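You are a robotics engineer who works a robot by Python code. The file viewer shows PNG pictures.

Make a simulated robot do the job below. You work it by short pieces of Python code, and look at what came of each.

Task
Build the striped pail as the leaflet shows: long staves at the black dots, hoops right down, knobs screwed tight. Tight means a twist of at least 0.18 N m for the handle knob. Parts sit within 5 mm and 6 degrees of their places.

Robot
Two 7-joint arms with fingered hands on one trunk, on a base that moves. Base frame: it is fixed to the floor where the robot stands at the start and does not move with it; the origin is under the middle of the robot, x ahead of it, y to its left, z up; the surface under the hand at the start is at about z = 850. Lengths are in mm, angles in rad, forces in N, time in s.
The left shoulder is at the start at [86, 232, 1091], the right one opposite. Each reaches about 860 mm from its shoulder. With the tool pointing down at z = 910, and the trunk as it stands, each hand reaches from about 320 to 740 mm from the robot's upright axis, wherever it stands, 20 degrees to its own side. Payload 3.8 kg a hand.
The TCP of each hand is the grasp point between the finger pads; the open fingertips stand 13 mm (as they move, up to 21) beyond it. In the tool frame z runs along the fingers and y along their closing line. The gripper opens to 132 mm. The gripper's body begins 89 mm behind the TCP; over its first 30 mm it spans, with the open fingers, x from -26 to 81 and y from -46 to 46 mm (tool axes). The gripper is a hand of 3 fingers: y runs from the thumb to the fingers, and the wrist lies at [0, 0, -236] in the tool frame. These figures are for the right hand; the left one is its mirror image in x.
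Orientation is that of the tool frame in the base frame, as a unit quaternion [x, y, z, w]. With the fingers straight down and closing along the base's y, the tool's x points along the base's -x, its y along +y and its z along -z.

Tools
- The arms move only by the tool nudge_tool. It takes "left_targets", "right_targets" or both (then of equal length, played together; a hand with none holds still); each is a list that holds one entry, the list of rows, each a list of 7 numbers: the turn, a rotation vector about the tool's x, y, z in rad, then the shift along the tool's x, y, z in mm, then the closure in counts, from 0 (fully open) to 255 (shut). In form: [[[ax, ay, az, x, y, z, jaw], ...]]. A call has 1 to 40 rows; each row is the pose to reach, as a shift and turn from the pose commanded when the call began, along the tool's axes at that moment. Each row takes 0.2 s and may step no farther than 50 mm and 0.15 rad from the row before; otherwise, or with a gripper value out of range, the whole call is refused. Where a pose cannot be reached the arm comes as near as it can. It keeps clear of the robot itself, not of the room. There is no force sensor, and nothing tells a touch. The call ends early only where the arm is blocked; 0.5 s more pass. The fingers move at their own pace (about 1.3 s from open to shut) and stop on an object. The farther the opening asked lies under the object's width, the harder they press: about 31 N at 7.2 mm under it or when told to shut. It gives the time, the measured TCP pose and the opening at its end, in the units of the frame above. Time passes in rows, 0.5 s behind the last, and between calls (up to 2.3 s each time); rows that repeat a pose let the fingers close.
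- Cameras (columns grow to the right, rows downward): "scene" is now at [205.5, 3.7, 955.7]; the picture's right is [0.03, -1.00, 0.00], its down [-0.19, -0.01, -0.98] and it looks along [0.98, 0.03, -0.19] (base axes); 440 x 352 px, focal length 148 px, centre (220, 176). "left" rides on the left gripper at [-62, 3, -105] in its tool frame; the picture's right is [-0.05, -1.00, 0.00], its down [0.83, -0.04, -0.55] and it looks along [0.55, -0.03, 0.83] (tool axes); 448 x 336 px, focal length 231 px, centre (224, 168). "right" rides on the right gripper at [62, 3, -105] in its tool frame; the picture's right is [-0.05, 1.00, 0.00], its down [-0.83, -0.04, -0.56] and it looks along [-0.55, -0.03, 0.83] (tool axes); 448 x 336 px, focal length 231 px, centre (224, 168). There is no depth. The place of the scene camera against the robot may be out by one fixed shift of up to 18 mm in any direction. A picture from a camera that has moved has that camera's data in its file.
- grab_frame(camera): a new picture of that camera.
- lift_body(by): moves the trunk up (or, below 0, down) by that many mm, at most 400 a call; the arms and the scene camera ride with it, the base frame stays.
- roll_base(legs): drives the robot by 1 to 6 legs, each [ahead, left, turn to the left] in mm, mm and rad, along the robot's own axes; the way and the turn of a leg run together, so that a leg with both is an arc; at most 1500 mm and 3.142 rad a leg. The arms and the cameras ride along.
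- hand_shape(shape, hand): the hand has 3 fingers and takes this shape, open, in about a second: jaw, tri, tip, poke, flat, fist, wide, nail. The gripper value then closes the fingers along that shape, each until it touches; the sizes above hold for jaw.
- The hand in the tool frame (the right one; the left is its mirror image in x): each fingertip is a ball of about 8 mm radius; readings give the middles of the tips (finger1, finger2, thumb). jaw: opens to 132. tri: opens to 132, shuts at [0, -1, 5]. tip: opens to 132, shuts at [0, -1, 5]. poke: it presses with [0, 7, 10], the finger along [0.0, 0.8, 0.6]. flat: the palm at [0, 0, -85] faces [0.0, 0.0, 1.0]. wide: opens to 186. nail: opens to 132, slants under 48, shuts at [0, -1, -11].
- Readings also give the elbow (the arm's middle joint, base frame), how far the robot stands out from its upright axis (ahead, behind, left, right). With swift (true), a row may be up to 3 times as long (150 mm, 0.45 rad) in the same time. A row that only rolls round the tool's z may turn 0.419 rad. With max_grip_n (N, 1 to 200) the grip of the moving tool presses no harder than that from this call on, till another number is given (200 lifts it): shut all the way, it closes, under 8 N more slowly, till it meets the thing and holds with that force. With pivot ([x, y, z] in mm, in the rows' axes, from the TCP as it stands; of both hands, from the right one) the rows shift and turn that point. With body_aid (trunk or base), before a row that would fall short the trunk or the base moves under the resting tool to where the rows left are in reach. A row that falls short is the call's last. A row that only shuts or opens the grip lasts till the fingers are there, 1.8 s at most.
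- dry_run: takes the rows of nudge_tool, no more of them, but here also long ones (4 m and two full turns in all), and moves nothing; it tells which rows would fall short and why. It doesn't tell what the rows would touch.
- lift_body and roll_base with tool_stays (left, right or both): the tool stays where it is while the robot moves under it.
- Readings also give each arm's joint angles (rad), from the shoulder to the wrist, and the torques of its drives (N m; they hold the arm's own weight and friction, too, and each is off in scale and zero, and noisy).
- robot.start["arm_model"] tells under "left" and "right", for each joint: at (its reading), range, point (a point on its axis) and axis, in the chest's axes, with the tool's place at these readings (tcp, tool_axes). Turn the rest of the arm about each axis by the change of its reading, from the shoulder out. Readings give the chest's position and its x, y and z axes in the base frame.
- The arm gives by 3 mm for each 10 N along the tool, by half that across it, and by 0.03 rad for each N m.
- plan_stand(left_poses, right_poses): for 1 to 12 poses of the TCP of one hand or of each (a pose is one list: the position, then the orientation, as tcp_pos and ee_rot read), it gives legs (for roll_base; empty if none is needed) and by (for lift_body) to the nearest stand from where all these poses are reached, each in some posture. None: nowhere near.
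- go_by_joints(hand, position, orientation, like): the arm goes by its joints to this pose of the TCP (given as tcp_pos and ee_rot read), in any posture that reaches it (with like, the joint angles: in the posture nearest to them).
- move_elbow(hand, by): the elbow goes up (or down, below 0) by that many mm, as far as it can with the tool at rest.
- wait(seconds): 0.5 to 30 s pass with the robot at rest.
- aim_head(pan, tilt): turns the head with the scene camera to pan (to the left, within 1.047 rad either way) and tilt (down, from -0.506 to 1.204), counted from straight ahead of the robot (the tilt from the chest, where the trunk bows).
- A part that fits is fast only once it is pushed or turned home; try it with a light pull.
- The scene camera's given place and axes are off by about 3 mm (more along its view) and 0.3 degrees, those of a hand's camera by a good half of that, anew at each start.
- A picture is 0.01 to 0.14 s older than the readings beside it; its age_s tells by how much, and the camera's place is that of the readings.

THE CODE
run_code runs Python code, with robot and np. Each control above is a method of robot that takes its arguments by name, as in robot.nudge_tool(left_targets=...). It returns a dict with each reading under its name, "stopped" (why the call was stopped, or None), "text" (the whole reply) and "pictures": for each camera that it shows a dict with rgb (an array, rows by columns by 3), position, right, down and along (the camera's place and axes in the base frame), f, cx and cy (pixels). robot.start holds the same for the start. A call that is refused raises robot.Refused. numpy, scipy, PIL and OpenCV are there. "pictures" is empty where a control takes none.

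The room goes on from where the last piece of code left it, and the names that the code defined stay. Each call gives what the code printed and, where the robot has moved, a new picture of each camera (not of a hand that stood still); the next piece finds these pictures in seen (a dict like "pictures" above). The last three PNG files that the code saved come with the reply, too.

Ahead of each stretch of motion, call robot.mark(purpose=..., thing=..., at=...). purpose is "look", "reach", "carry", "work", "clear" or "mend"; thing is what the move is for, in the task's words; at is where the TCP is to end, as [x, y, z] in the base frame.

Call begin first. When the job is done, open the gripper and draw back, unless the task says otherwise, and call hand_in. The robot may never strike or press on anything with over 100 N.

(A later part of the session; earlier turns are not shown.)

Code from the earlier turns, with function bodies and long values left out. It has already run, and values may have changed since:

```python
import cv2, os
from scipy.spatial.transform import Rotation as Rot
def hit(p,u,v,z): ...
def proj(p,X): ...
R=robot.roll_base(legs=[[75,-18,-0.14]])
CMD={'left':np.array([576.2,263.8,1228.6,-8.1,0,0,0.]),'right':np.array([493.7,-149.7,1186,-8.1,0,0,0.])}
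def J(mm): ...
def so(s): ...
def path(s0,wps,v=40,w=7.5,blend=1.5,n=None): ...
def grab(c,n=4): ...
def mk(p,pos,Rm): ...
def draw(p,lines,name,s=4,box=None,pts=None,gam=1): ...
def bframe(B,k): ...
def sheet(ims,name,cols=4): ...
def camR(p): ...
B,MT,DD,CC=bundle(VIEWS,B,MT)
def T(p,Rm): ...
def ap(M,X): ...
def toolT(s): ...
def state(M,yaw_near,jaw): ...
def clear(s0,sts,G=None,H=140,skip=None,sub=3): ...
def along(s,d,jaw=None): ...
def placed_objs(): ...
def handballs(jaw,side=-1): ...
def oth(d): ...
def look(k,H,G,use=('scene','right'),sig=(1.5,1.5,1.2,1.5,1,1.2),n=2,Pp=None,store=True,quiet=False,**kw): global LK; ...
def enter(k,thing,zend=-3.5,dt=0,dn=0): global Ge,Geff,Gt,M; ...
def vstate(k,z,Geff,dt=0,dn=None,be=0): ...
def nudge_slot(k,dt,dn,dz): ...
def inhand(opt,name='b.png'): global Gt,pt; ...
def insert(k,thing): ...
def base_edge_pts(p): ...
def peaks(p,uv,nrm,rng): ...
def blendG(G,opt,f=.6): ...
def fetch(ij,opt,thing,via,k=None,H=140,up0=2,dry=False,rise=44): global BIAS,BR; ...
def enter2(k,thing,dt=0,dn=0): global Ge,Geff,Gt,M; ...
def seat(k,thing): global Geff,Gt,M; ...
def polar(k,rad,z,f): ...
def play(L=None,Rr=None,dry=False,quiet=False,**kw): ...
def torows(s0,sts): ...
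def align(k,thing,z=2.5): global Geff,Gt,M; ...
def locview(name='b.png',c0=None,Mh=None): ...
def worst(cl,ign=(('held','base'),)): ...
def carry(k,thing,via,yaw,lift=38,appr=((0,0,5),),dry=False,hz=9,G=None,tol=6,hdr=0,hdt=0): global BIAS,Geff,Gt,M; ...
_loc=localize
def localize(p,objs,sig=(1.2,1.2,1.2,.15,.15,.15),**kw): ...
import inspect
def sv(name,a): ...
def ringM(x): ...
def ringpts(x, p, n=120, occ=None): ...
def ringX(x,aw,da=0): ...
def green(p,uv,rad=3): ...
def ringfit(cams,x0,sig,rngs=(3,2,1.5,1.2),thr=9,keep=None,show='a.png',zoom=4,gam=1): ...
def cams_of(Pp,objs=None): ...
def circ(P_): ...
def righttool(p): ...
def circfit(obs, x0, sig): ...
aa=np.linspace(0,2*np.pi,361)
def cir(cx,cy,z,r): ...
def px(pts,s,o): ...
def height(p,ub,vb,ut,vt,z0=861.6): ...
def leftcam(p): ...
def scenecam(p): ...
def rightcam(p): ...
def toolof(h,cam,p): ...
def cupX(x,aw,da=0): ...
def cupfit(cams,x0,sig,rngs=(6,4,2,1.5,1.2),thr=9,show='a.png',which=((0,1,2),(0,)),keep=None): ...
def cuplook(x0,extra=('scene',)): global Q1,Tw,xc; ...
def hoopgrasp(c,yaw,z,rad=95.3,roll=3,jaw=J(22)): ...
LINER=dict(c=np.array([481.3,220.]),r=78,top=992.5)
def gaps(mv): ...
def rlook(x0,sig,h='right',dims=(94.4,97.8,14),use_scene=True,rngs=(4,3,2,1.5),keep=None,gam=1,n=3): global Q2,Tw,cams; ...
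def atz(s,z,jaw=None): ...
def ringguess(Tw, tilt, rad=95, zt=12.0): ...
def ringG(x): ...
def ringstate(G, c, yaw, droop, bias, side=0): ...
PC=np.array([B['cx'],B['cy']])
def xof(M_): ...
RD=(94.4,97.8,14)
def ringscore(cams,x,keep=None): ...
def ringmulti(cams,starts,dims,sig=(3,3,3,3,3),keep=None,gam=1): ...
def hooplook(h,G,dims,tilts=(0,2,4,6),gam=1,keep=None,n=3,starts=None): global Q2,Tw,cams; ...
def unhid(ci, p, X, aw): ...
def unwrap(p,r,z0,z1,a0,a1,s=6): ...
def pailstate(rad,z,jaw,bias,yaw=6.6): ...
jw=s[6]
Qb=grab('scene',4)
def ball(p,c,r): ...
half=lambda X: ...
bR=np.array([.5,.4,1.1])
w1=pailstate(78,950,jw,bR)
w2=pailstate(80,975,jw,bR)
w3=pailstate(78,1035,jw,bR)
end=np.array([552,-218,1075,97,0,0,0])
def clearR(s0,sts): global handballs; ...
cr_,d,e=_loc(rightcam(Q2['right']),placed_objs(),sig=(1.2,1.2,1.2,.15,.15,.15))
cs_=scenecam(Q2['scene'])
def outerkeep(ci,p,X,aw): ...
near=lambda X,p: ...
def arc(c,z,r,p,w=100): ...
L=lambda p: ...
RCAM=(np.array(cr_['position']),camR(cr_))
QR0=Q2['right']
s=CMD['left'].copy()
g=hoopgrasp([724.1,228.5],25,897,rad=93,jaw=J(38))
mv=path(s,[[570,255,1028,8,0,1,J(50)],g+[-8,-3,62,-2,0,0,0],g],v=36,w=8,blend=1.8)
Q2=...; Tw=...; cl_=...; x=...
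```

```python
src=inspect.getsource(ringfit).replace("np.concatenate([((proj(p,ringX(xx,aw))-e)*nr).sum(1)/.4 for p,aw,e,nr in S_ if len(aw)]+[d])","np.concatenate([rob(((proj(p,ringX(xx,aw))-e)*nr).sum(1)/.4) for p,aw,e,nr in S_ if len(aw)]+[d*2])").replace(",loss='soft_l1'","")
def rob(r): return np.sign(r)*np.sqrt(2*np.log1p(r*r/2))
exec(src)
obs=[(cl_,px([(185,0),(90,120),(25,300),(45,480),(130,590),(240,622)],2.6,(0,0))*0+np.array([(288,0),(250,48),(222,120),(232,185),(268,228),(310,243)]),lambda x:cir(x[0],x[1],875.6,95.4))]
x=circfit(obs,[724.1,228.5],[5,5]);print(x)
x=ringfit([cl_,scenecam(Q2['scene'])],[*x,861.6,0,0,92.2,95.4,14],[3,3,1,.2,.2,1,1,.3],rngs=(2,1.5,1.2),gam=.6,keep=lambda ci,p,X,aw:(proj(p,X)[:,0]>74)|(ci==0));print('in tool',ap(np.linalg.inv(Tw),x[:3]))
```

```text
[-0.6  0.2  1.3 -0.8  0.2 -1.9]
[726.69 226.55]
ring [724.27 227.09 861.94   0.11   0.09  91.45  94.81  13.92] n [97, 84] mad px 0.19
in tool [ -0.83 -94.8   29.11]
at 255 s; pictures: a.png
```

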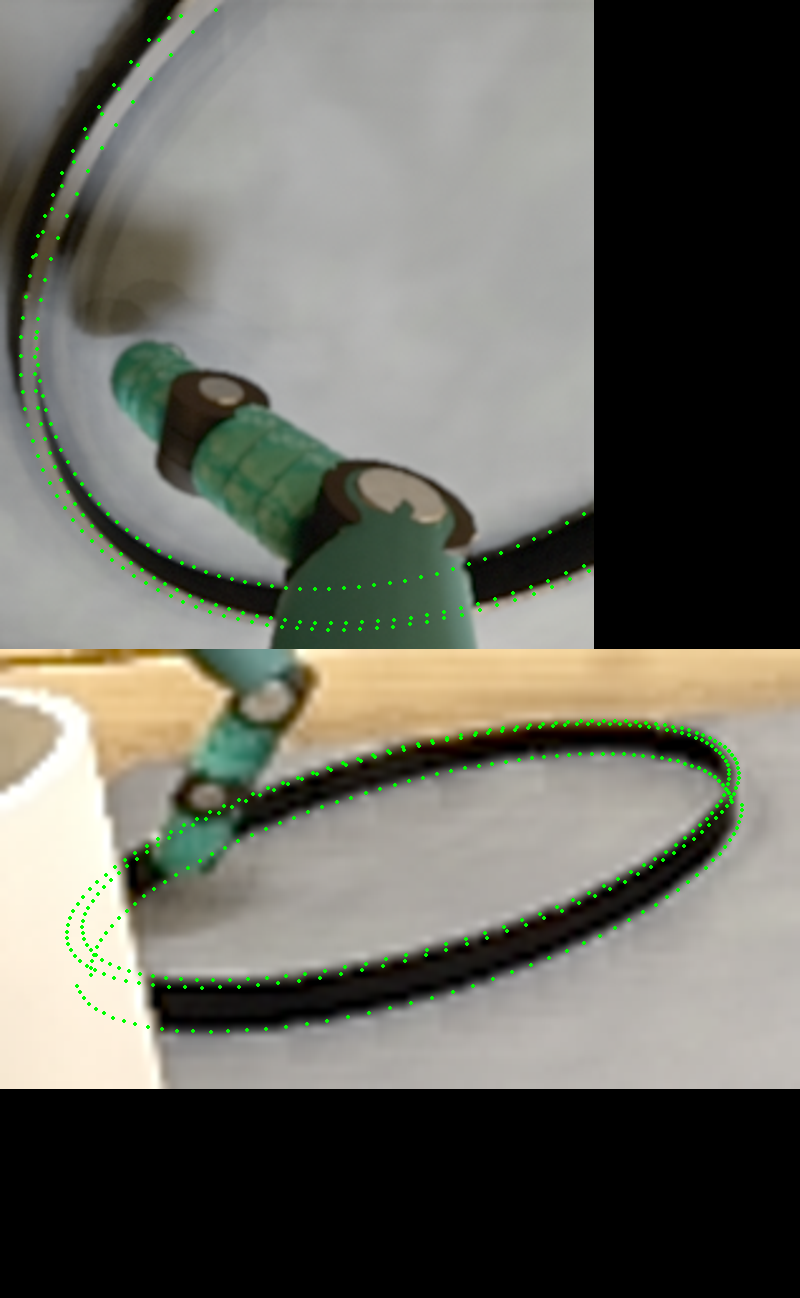

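```python
s=CMD['left'].copy();s[1]-=.3;BD=(91.9,95.2,14)
robot.mark(purpose="reach",thing="black hoop",at=[float(v) for v in atz(s,873)[:3]])
play([atz(s,886),atz(s,878),atz(s,876),atz(s,875.6,205),atz(s,875,222),atz(s,874.2,234),atz(s,873.2,246),atz(s,872.6,255)],quiet=True);print(R['left_tcp_pos'],R['left_opening'],R['left_fingertips'],R['left_joint torques'])
Q2={c:grab(c,2) for c in('scene','left')}
sv('a.png',cv2.resize(Q2['left']['rgb'],None,fx=3,fy=3,interpolation=cv2.INTER_CUBIC))
```

```text
[683.8, 311.7, 873.0] 8.1 [[-12.0, 7.5, 3.1], [12.0, 7.5, 2.8], [0.6, -4.9, 0.6]] [21.65, 3.41, 5.16, -3.65, 0.49, -0.13, -0.01]
at 258 s; pictures: scene, left, a.png
```

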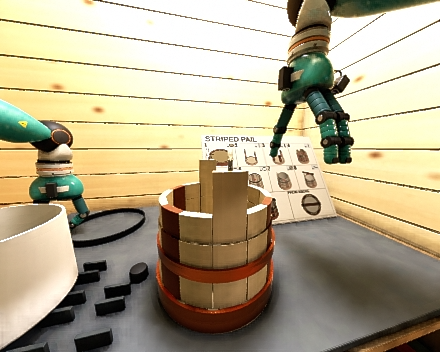

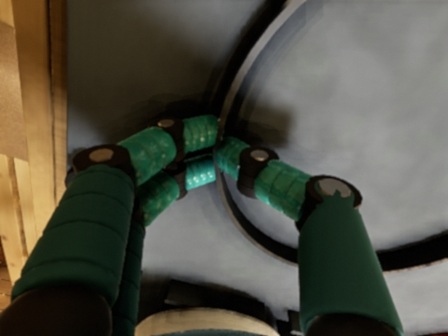

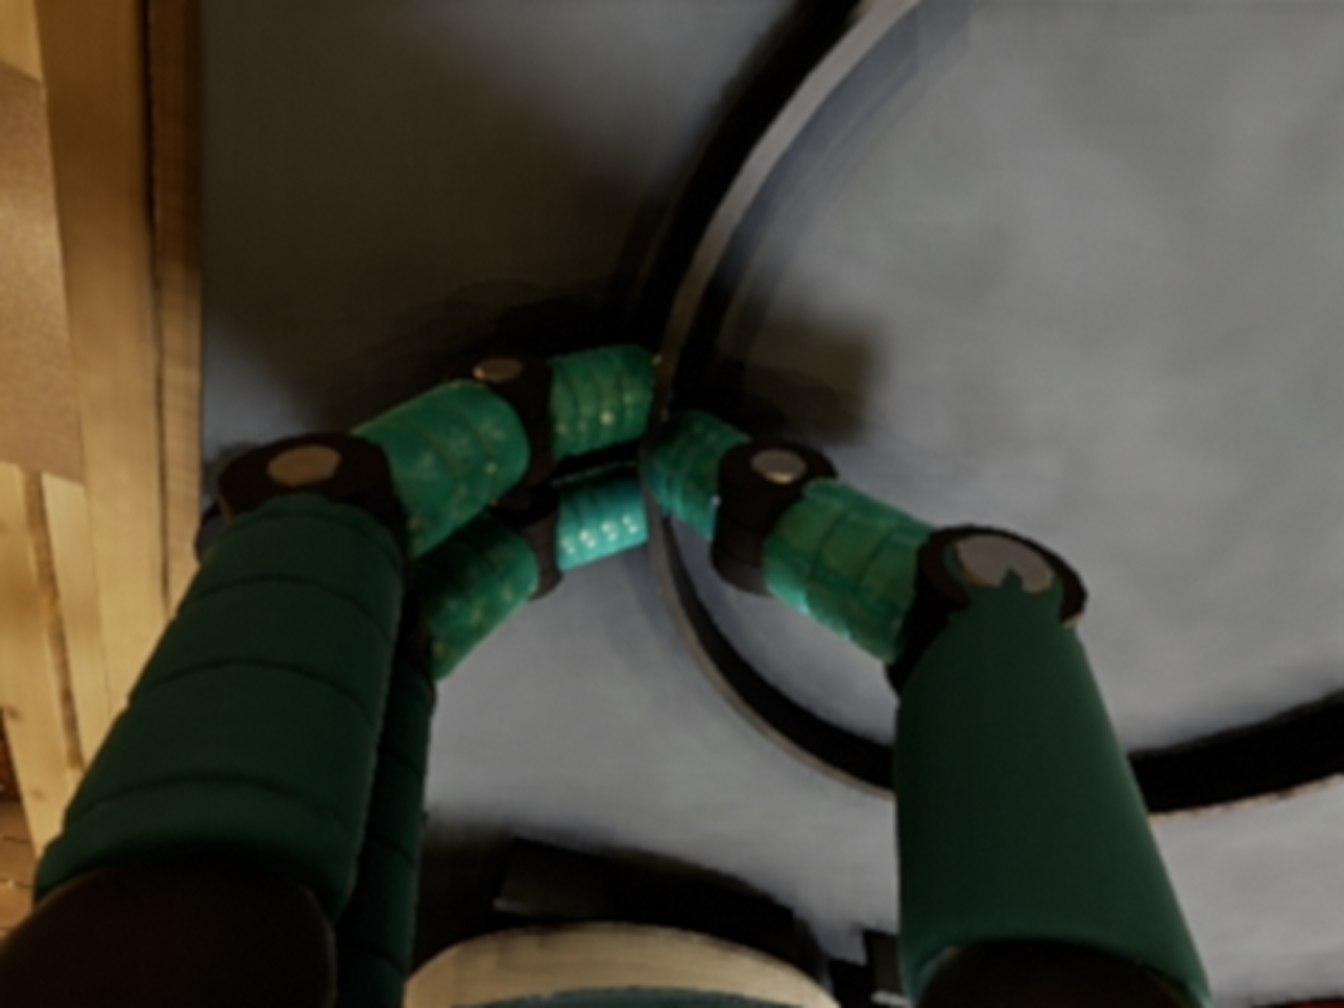

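```python
s=CMD['left'].copy();bL=np.array([0,-.3,2.5])
G=T([0,1.5,1.5],np.eye(3))@T([0,0,0],Rot.from_euler('x',-11,degrees=True))@T([0,-93.5,10.5],Rot.from_euler('y',180,degrees=True));print(G[:3,3],np.degrees(np.arcsin(G[:2,2])))
hov=ringstate(G,[*PC,1106],6.6,2.5,bL);print(hov)
w1=along(s,22);w1[5]=0;w2=np.array([668,296,985,22,0,hov[5],255]);w3=np.array([610,205,1105,14,0,hov[5],255]);w4=hov+[14,45,3,2,0,0,0]
mv=np.vstack([[along(s,3)],path(along(s,3),[w1,w2,w3,w4,hov],v=30,w=2.6,blend=3)]);print(mv.round(1))
for st in mv:
    X=ap(toolT(st)@G,cir(0,0,0,93.5))+bL;d=min(np.hypot(np.linalg.norm(X[:,:2]-PC-87*bframe(B,k)[1][:2],axis=1),np.maximum(X[:,2]-1083,0)).min() for k in(0,7))
    dl=np.maximum(np.linalg.norm(X[:,:2]-LINER['c'],axis=1)-78,X[:,2]-993).min();print(round(d),round(dl),round(X[:,2].min()),end=' | ')
print(clear(s,mv))
```

```text
[  0.   -88.28  29.65] [  0. -11.]
[ 525.58   26.75 1119.77    6.6    -0.     -8.5   255.  ]
[[ 683.3  312.5  875.6   25.     0.     3.   255. ]
 [ 683.3  312.5  878.5   25.     0.     2.5  255. ]
 [ 682.7  311.9  887.6   24.9    0.     1.3  255. ]
 [ 680.9  309.9  904.7   24.5    0.    -0.7  255. ]
 [ 677.6  306.4  927.9   23.9    0.    -3.1  255. ]
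 [ 673.2  301.5  953.3   23.     0.    -5.5  255. ]
 [ 667.2  293.6  977.9   22.     0.    -7.2  255. ]
 [ 659.2  282.  1001.3   20.8    0.    -8.2  255. ]
 [ 649.3  266.7 1023.6   19.4    0.    -8.5  255. ]
 [ 638.7  250.1 1045.5   18.     0.    -8.5  255. ]
 [ 628.2  233.5 1067.4   16.5    0.    -8.5  255. ]
 [ 617.2  215.7 1087.1   15.1   -0.    -8.5  255. ]
 [ 605.3  195.1 1101.    13.8   -0.    -8.5  255. ]
 [ 592.4  171.6 1109.1   12.7   -0.    -8.5  255. ]
 [ 578.8  145.9 1112.9   11.6   -0.    -8.5  255. ]
 [ 565.1  120.1 1116.3   10.6   -0.    -8.5  255. ]
 [ 551.9   94.  1119.3    9.5   -0.    -8.5  255. ]
 [ 540.1   67.4 1120.7    8.4   -0.    -8.5  255. ]
 [ 531.6   45.5 1120.8    7.4   -0.    -8.5  255. ]
 [ 527.2   31.8 1120.1    6.8   -0.    -8.5  255. ]
 [ 525.6   26.8 1119.8    6.6   -0.    -8.5  255. ]]
212 68 821 | 212 68 826 | 210 67 839 | 206 65 862 | 200 61 893 | 192 56 926 | 182 49 956 | 167 40 983 | 148 31 1006 | 128 39 1028 | 109 60 1050 | 89 79 1069 | 67 93 1083 | 44 102 1091 | 23 106 1095 | 16 110 1098 | 23 114 1101 | 28 117 1103 | 24 117 1103 | 23 117 1102 | 24 118 1102 | {}
at 258 s; pictures: none, as the robot has not moved
```

```python
w3[2]=1122;w4[2]=1130
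mv=np.vstack([[along(s,3)],path(along(s,3),[w1,w2,w3,w4,hov],v=30,w=2.6,blend=3)])
robot.mark(purpose="carry",thing="black hoop",at=[float(v) for v in hov[:3]])
play(mv,quiet=True);print(R['left_tcp_pos'],R['left_opening'],R['left_fingertips'],R['left_joint angles'])
def hooplook3(G,dims,tilts=(-2,0,2,4,6),gam=.7,keep=None,n=3,starts=None,sig=(3,3,3,3,3)):
    global Q2,Tw,cams
    Q2={c:grab(c,n) for c in('scene','left','right')}
    ch,d,e=_loc(leftcam(Q2['left']),placed_objs(),sig=(1.2,1.2,1.2,.15,.15,.15));print('cam fix',d.round(2),len(e))
    Tw=toolof('left',ch,Q2['left']);print('tool seen - cmd',(state(Tw,CMD['left'][3],0)-CMD['left'])[:6])
    cr,d,e=_loc(rightcam(Q2['right']),placed_objs(),sig=(1.2,1.2,1.2,.15,.15,.15));print('right cam',cr['position']-RCAM[0],len(e))
    cams=[ch,scenecam(Q2['scene']),cr]
    x=ringmulti(cams,starts or [xof(Tw@G)]+[ringguess(Tw,t_,dims[0]+.6,10.5) for t_ in tilts],dims,keep=keep,gam=gam,sig=sig);G=ringG(x)
    n0=bframe(B,7)[1][:2];print('in tool',G[:3,3],np.degrees(np.arcsin(G[:2,2])),'off pail (far,left)',((x[:2]-PC)@n0).round(2),((x[:2]-PC)@[-n0[1],n0[0]]).round(2));return x,G
x,G=hooplook3(G,BD)
```

```text
[524.0, 26.2, 1118.3] 7.5 [[-12.0, 6.2, 3.1], [12.0, 7.5, 2.8], [0.1, -4.8, 1.3]] [2.044, 1.086, -1.501, 1.773, -1.096, 1.408, -0.223]
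cam fix [-1.56  0.34  0.35  0.01  0.15 -0.05] 49
tool seen - cmd [-0.18  0.65  2.19 -0.19  0.34 -0.04]
right cam [0.03 0.73 0.79] 23
score 328
ring [ 531.97  -65.25 1105.87    1.4     0.02   91.9    95.2    14.  ] n [120, 107, 53] mad px 0.24
in tool [  3.91 -89.39  29.68] [-0.21 -9.93] off pail (far,left) -4.19 -0.15
at 263 s; pictures: scene, left, a.png
```

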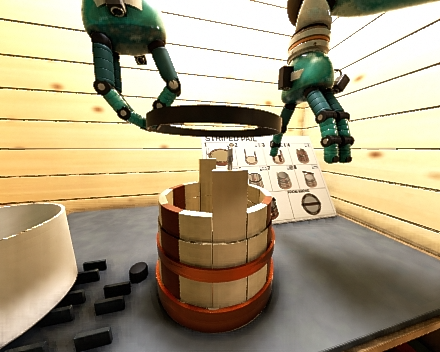

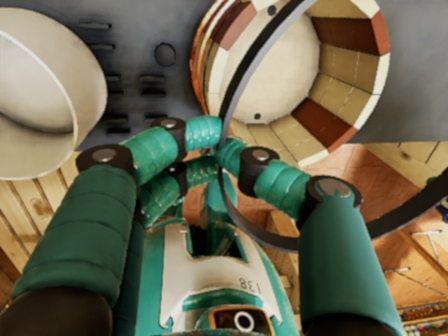

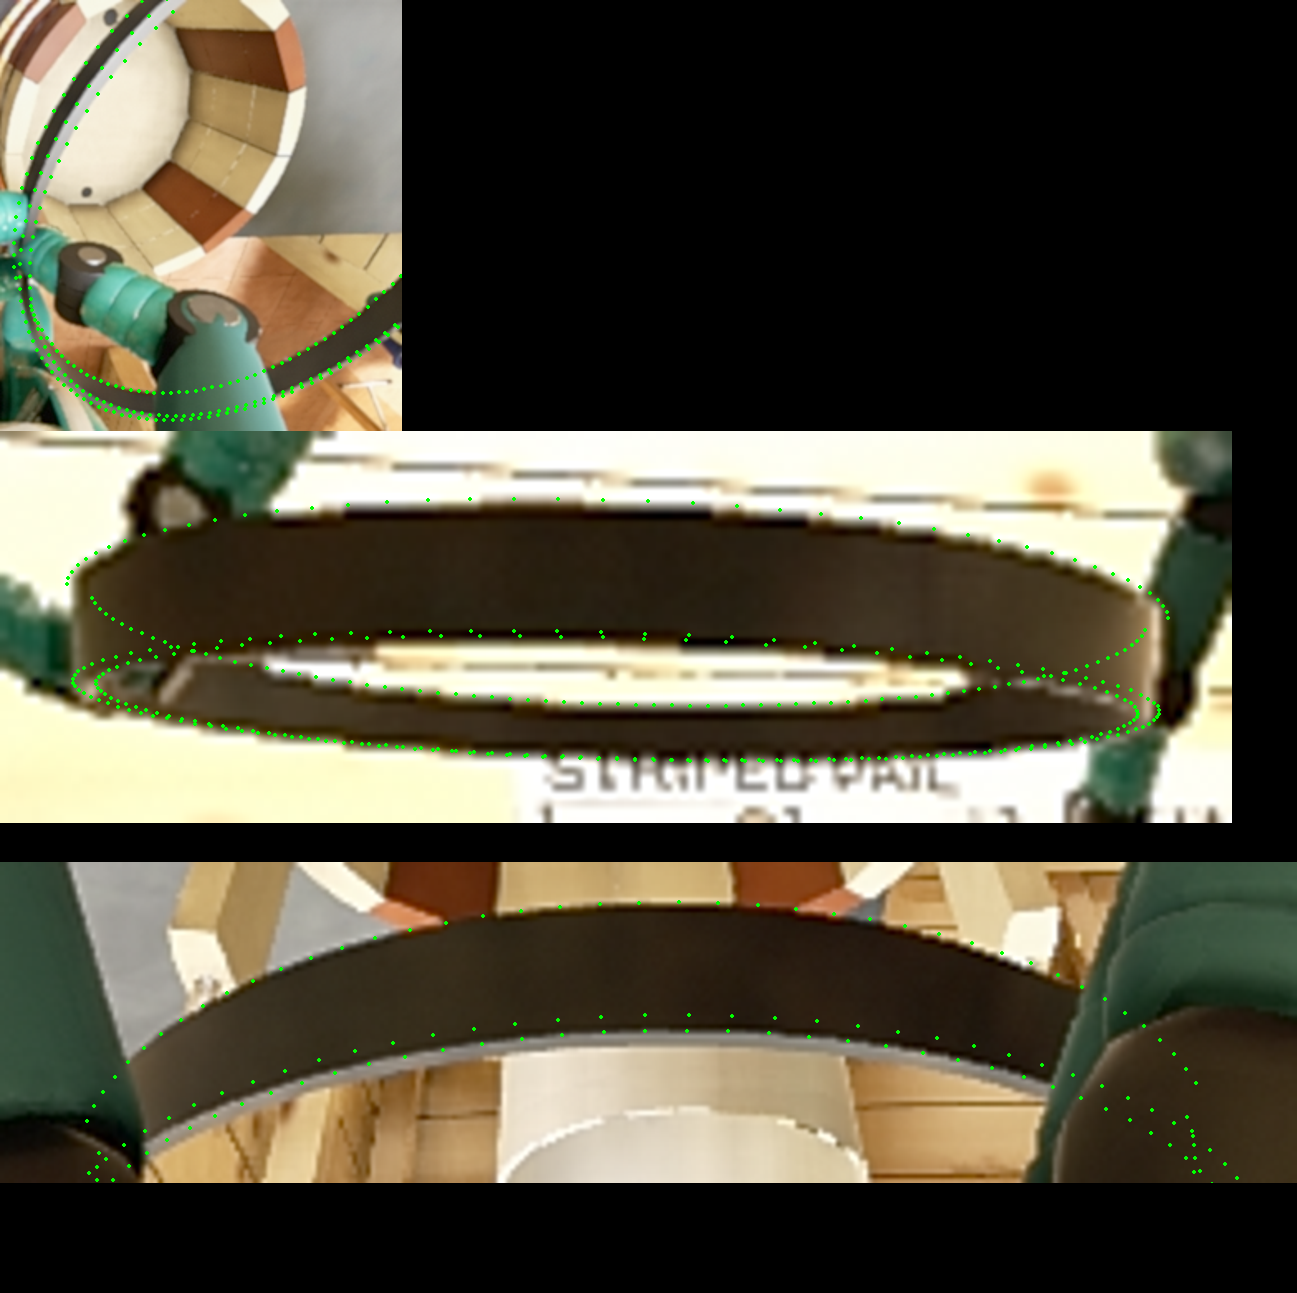

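```python
def rkeep(ci,p,X,aw):
    if ci==2:
        uv=proj(p,X);return (uv[:,0]>128)&(uv[:,0]<326)
    return np.ones(len(X),bool)
x0=x.copy();x0[7]=15.5
x=ringfit(cams,x0,[3,3,3,3,3,2,2,2],rngs=(2,1.5,1.2,1.2),keep=rkeep,gam=.7)
for c_ in ([0,1],[0,2],[1,2]): ringfit([cams[i] for i in c_],x,[3,3,3,3,3,2,2,2],rngs=(1.5,1.2,1.2),keep=lambda ci,p,X,aw:rkeep(c_[ci],p,X,aw),show=None)
```

```text
ring [ 531.66  -65.04 1104.9     0.84    0.29   91.5    94.72   15.39] n [113, 93, 75] mad px 0.26
ring [ 531.95  -66.43 1105.18    1.57   -0.19   93.04   96.26   14.36] n [118, 104] mad px 0.2
ring [ 532.12  -65.02 1105.39    1.09    0.16   91.64   94.84   15.43] n [115, 76] mad px 0.22
ring [ 532.48  -64.2  1104.13    1.05    0.05   91.04   94.15   15.87] n [102, 77] mad px 0.15
at 263 s; pictures: a.png
```

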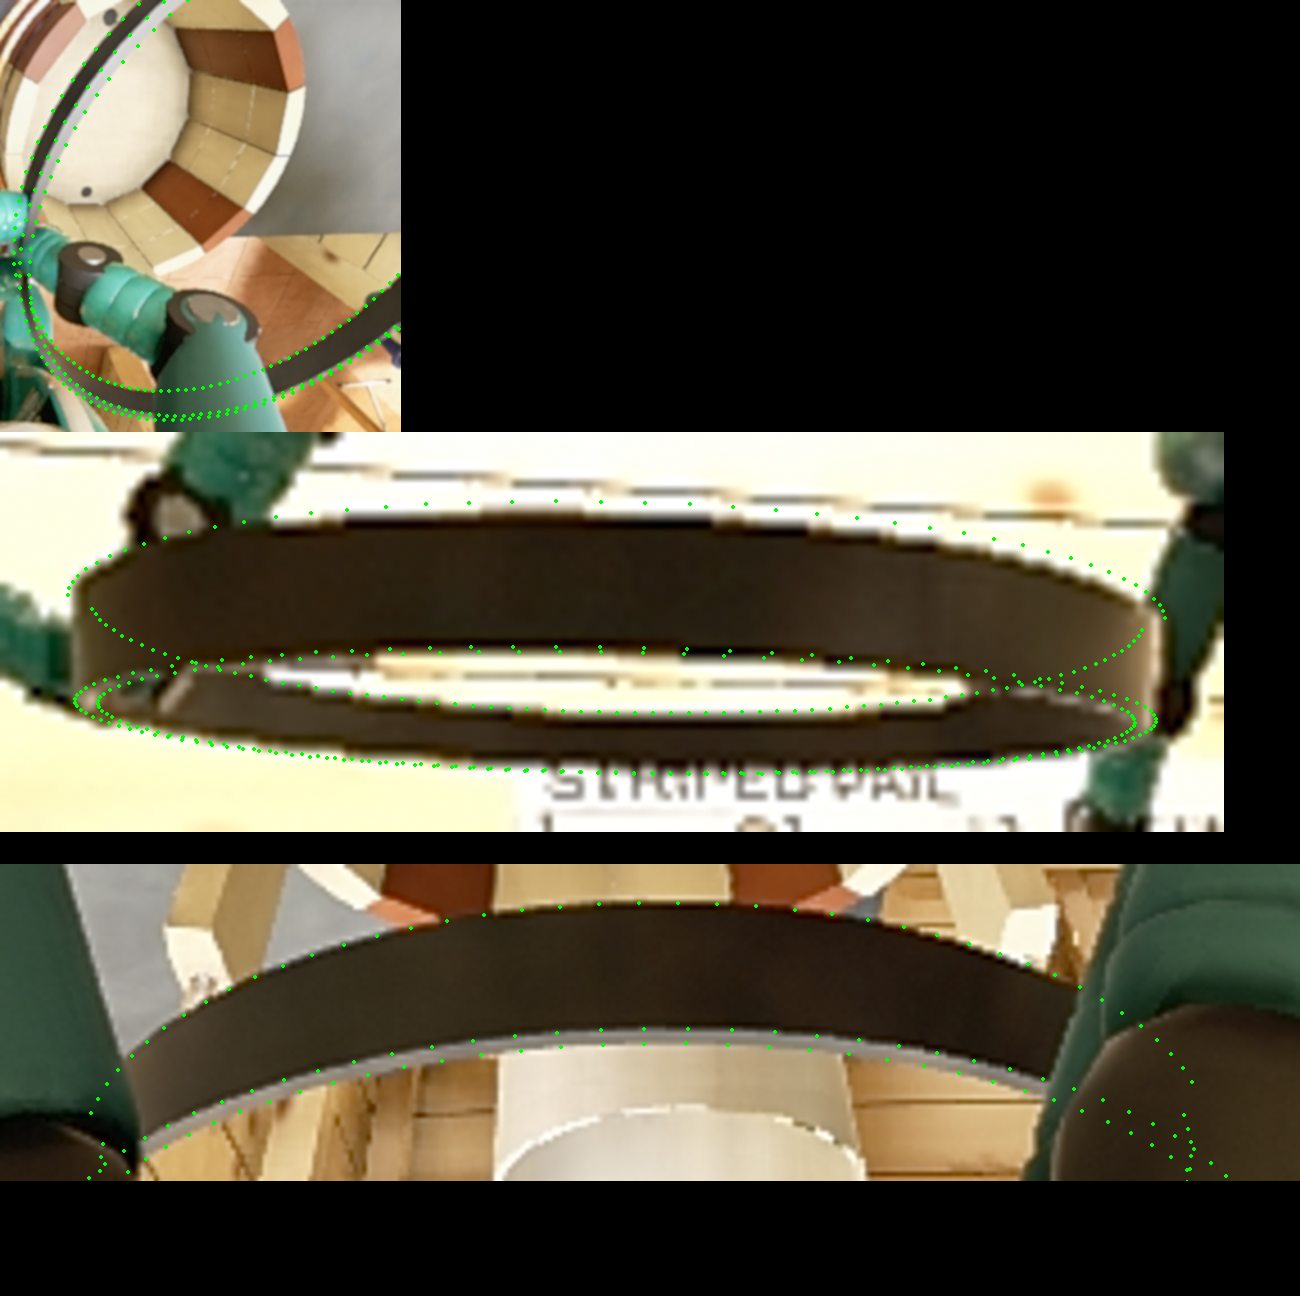

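```python
BD=(92,95.2,15)
x=ringfit(cams,[*x[:5],*BD],[3,3,3,3,3,.01,.01,.01],rngs=(2,1.5,1.2),keep=rkeep,show=None);G=ringG(x)
uF=bframe(B,7)[1][:2];vL=np.array([-uF[1],uF[0]])
def uv_(X): d=np.asarray(X)[:2]-PC;return np.array([d@uF,d@vL]).round(2)
crr=mk(QR0,*RCAM)
print('bolt bases',uv_(hit(crr,138.8,293.3,1059)),uv_(hit(crr,320.5,288.3,1059)),'far tip',uv_(hit(crr,131.3,318.3,1083)),'ring',uv_(x))
bL=(state(Tw,CMD['left'][3],0)-CMD['left'])[:3];s=CMD['left'].copy()
def hs(du,dv,z,droop,side): return ringstate(G,[*(PC+du*uF+dv*vL),z],6.6,droop,bL,side)
print(hs(0,0,1100,1,0),hs(0,0,1100,1,2.5));t_=hs(0,0,1100,1,2.5);X=ap(toolT(t_)@G,cir(0,0,0,92))+bL;print('z far',X[np.argmax(X[:,:2]@uF),2],'z near',X[np.argmin(X[:,:2]@uF),2])
```

```text
ring [ 531.57  -65.28 1105.19    0.88   -0.23   92.     95.2    15.  ] n [111, 100, 58] mad px 0.38
bolt bases [87.93  3.67] [-87.11   2.34] far tip [86.18 -0.4 ] ring [-4.59 -0.13]
[ 529.91   27.36 1114.8     6.6     0.02   -8.39  255.  ] [ 530.64   27.44 1114.6     6.6    -2.48   -8.39  255.  ]
z far 1095.986018167977 z near 1104.013981832023
at 263 s; pictures: none, as the robot has not moved
```

```python
mv=np.array([hs(du,0,z,1,sd) for du,z,sd in((-2,1101,.8),(.5,1095,1.8),(1.3,1088,2.5),(1.3,1082,2.5),(-.8,1080,2.5),(-.8,1074,2.5),(.6,1069,2.5),(1.3,1067,2.5))])
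robot.mark(purpose="carry",thing="black hoop",at=[float(v) for v in mv[-1,:3]])
play(mv,quiet=True);print(R['left_tcp_pos'],R['left_opening'],R['left_fingertips'])
def bkeep(ci,p,X,aw): return rkeep(ci,p,X,aw)&unhid(ci,p,X,aw)
x,G2=hooplook3(G,BD,keep=bkeep)
draw(cams[2],[],'b.png',6,(110,195,345,336),gam=.7)
```

```text
[529.0, 27.2, 1081.6] 7.5 [[-12.0, 6.2, 3.1], [12.0, 7.5, 2.8], [0.1, -4.8, 1.3]]
cam fix [-0.88  0.88  1.31  0.02  0.1  -0.06] 46
tool seen - cmd [-0.81  1.19  2.2  -0.04  0.43 -0.39]
right cam [-0.02  0.84  0.79] 23
score 253
ring [ 537.93  -63.78 1068.32    0.76    2.     92.     95.2    15.  ] n [108, 77, 145] mad px 0.3
in tool [  3.25 -89.25  29.58] [ 0.15 -9.77] off pail (far,left) 1.91 0.64
at 265 s; pictures: scene, left, a.png, b.png
```

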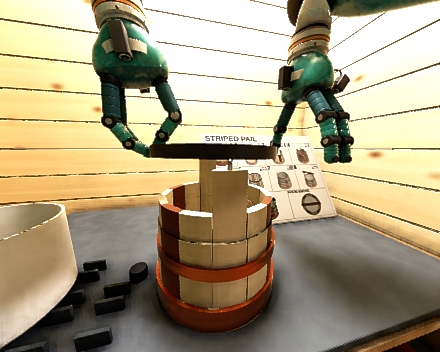

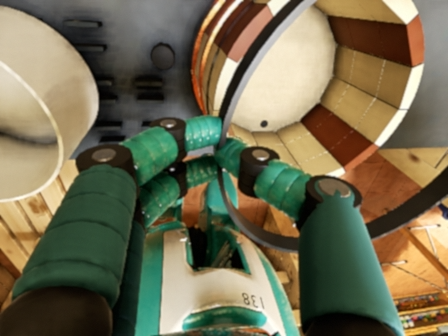

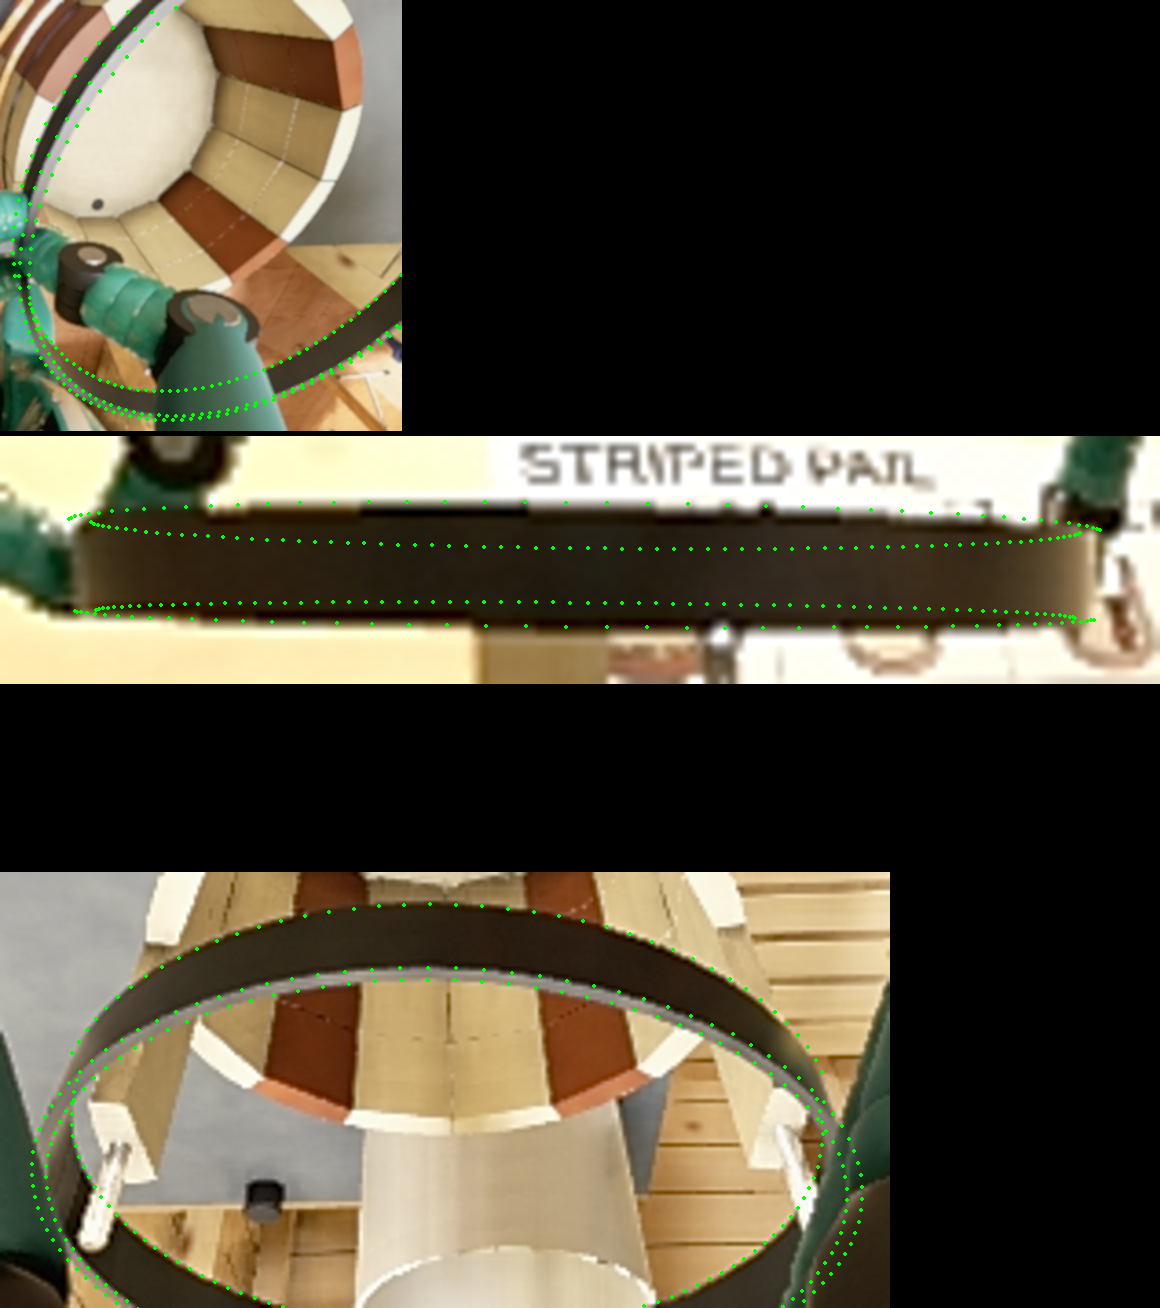

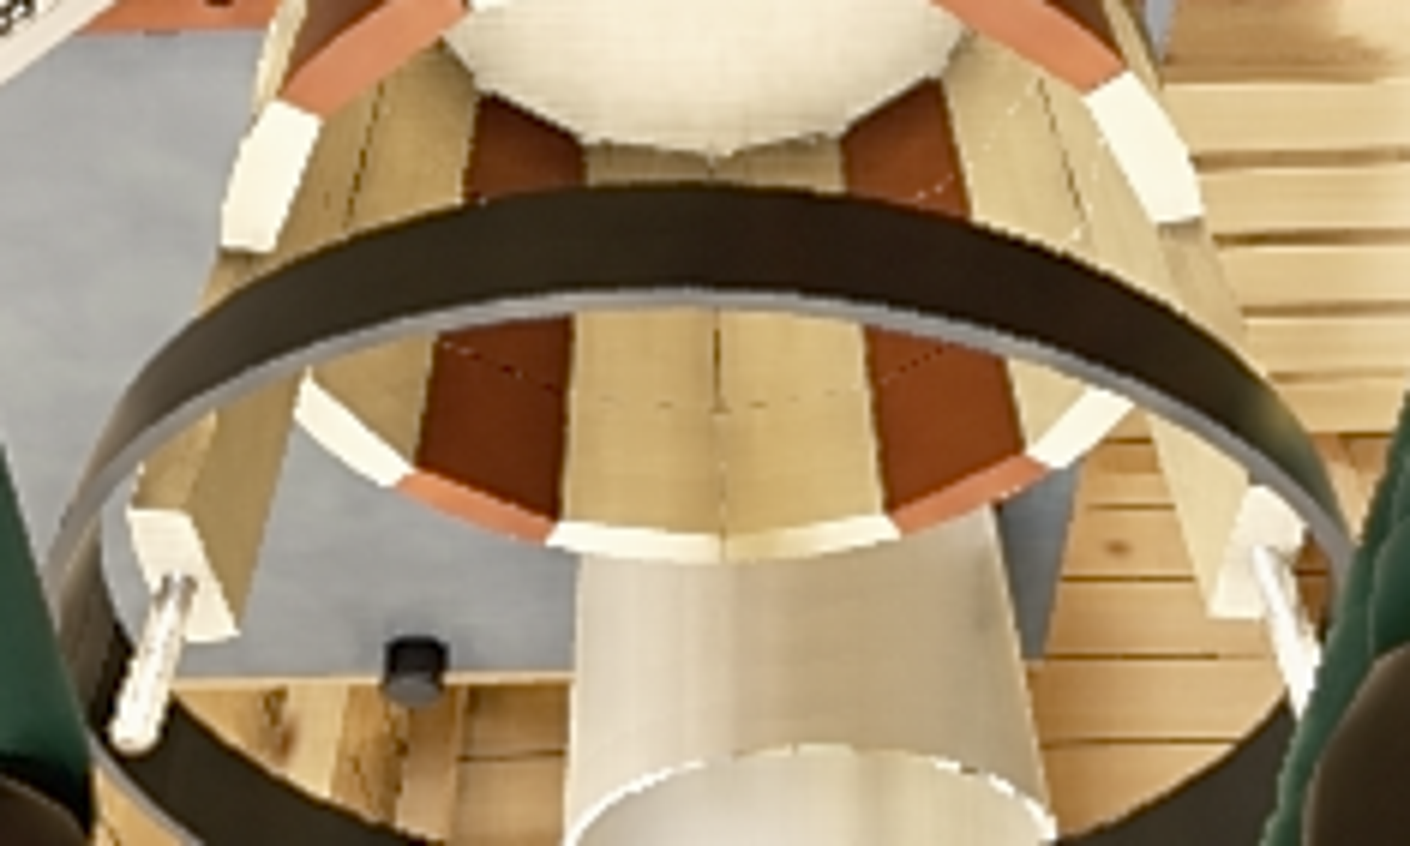

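```python
def dstate(s,du=0,dv=0,dz=0,dpitch=0,droll=0,G=None):
    # shift of the held part's centre; turns are about that centre
    t=s.copy();t[4]+=dpitch;t[5]+=droll;t[:2]+=du*uF+dv*vL;t[2]+=dz
    if G is not None: t[:3]+=so(s).apply(G[:3,3])-so(t).apply(G[:3,3])
    return t
G=G2;s=CMD['left'].copy()
mv=np.array([dstate(s,du,dv,dz,dp,0,G) for du,dv,dz,dp in((0,-.3,-5,-.3),(0,-.5,-9.7,-.5),(-3,-.5,-10,-.5),(-4,-.5,-11,-.5),(-4,-.5,-16,0),(-3.5,-.5,-22,1))])
robot.mark(purpose="carry",thing="black hoop",at=[float(v) for v in mv[-1,:3]])
play(mv,quiet=True);print(R['left_tcp_pos'],R['left_opening'],R['left_fingertips'])
x,G2=hooplook3(G,BD,keep=bkeep)
draw(cams[2],[],'b.png',6,(110,175,345,336),gam=.7)
```

```text
[526.6, 26.9, 1061.4] 7.5 [[-12.0, 6.2, 3.1], [12.0, 7.5, 2.8], [0.1, -4.8, 1.3]]
cam fix [-0.51  0.71  1.46  0.    0.06 -0.05] 46
tool seen - cmd [-0.14  1.69  3.04  0.01  0.12 -0.41]
right cam [-0.07  0.65  0.5 ] 7
score 488
ring [ 534.7   -64.44 1046.43    0.87    1.62   92.     95.2    15.  ] n [113, 78, 256] mad px 0.26
in tool [  3.74 -89.33  30.41] [-0.14 -9.86] off pail (far,left) -1.39 0.35
at 266 s; pictures: scene, left, a.png, b.png
```

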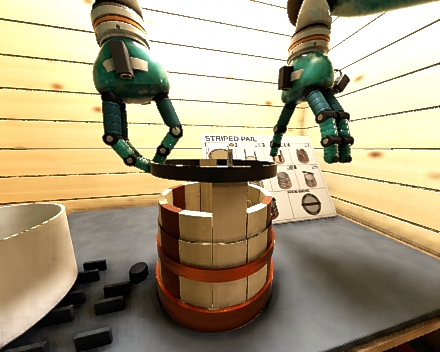

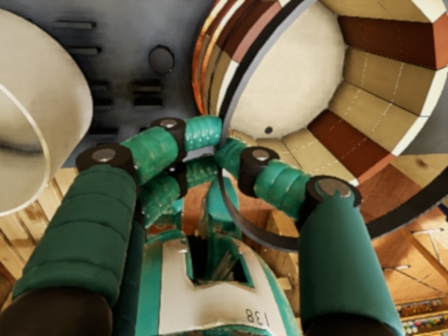

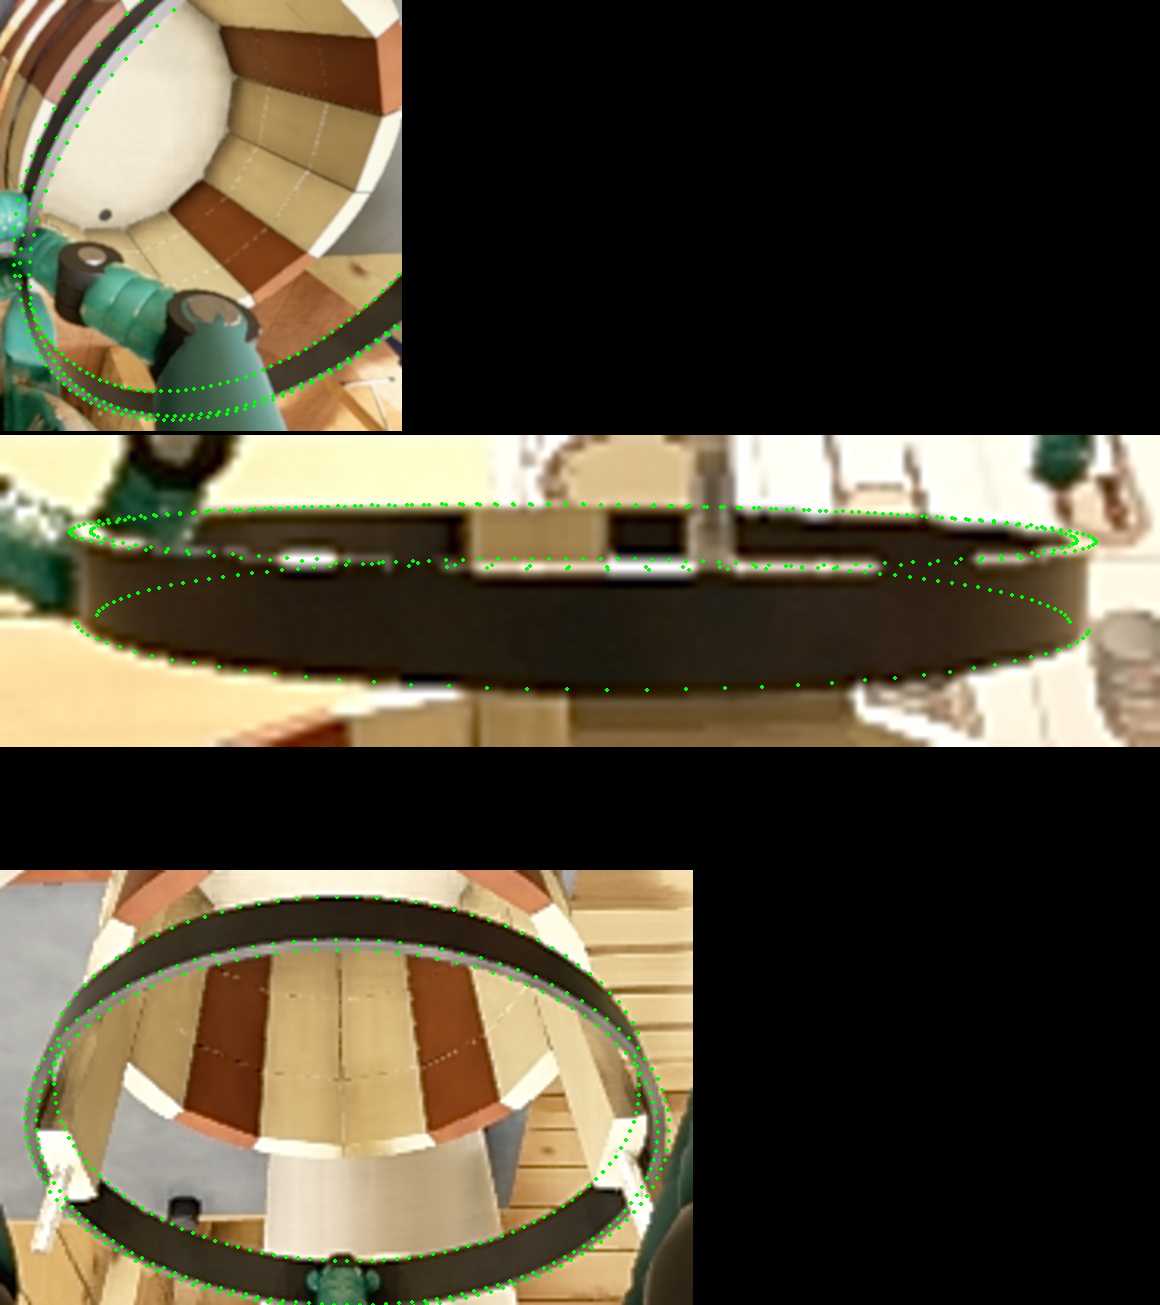

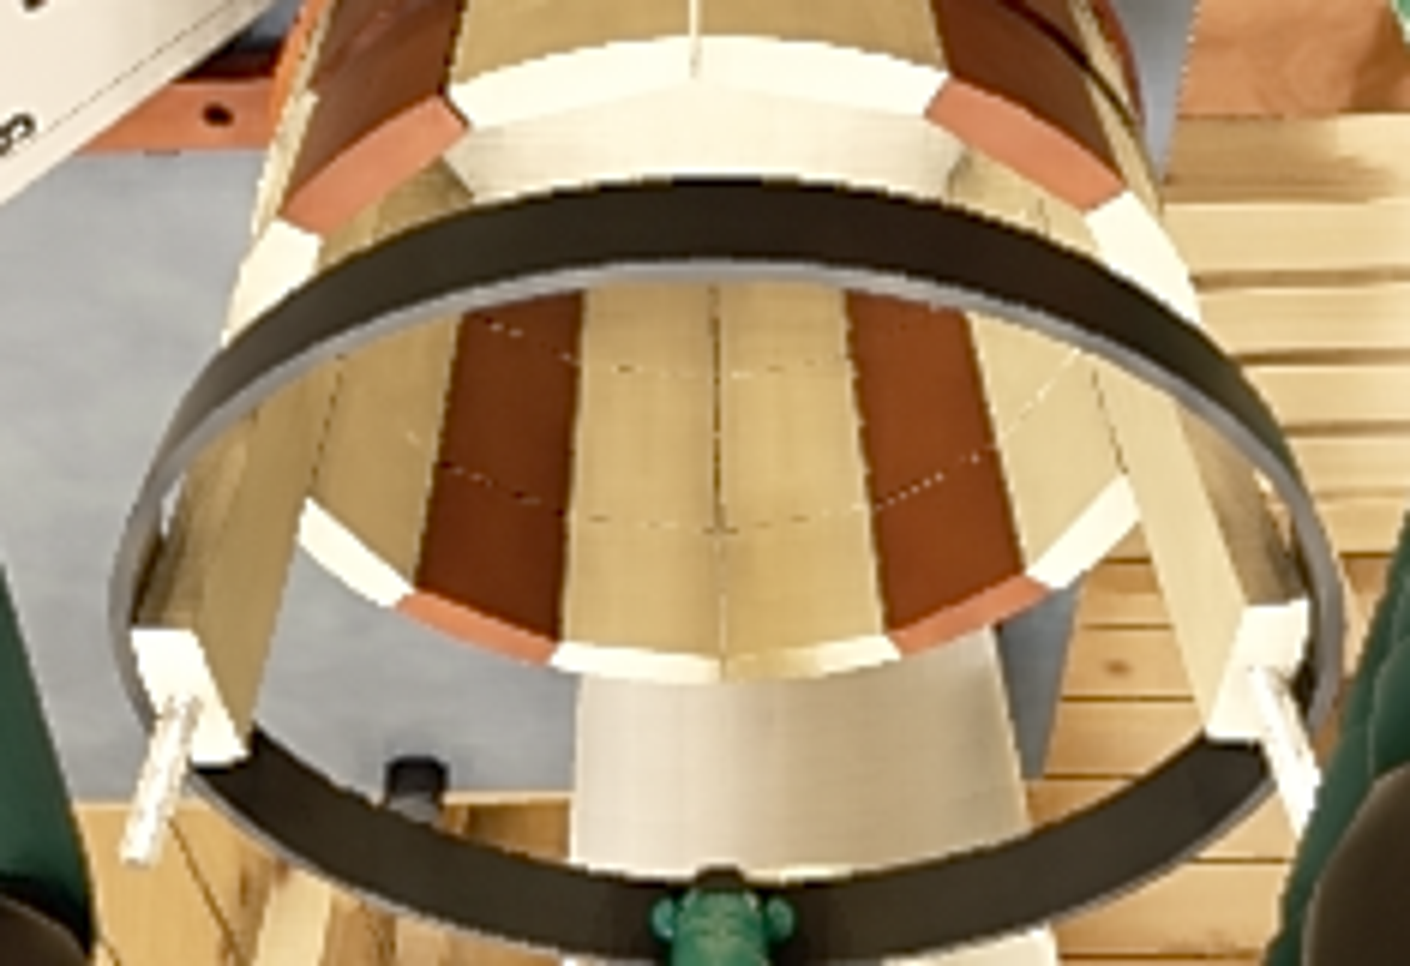

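```python
s=CMD['left'].copy();G=G2
mv=np.array([dstate(s,du,dv,dz,dp,dr,G) for du,dv,dz,dp,dr in((.4,-.3,-5,.5,.3),(1,-.9,-14,1.1,.8),(1.3,-1.5,-24,1.5,1.3),(1.4,-1.7,-30,1.6,1.5),(1.4,-1.7,-31.5,1.6,1.5))])
robot.mark(purpose="carry",thing="black hoop",at=[float(v) for v in mv[-1,:3]])
play(mv,quiet=True);print(R['left_tcp_pos'],R['left_opening'],R['left_fingertips'])
x,G2=hooplook3(G,BD,keep=bkeep)
draw(cams[2],[],'b.png',6,(110,155,345,316),gam=.7)
```

```text
[527.9, 23.1, 1030.6] 7.4 [[-12.0, 6.2, 3.1], [12.0, 7.5, 2.8], [0.1, -4.8, 1.3]]
cam fix [-0.39  1.16  1.18  0.02  0.04 -0.08] 39
tool seen - cmd [-0.39  0.54  2.18 -0.14  0.27 -0.36]
right cam [0.05 1.06 0.71] 23
score 413
ring [ 536.05  -66.4  1013.97    3.3    -0.23   92.     95.19   15.  ] n [103, 106, 233] mad px 0.31
in tool [  3.43 -88.63  30.32] [  0.22 -10.52] off pail (far,left) -0.27 -1.75
at 268 s; pictures: scene, left, a.png, b.png
```

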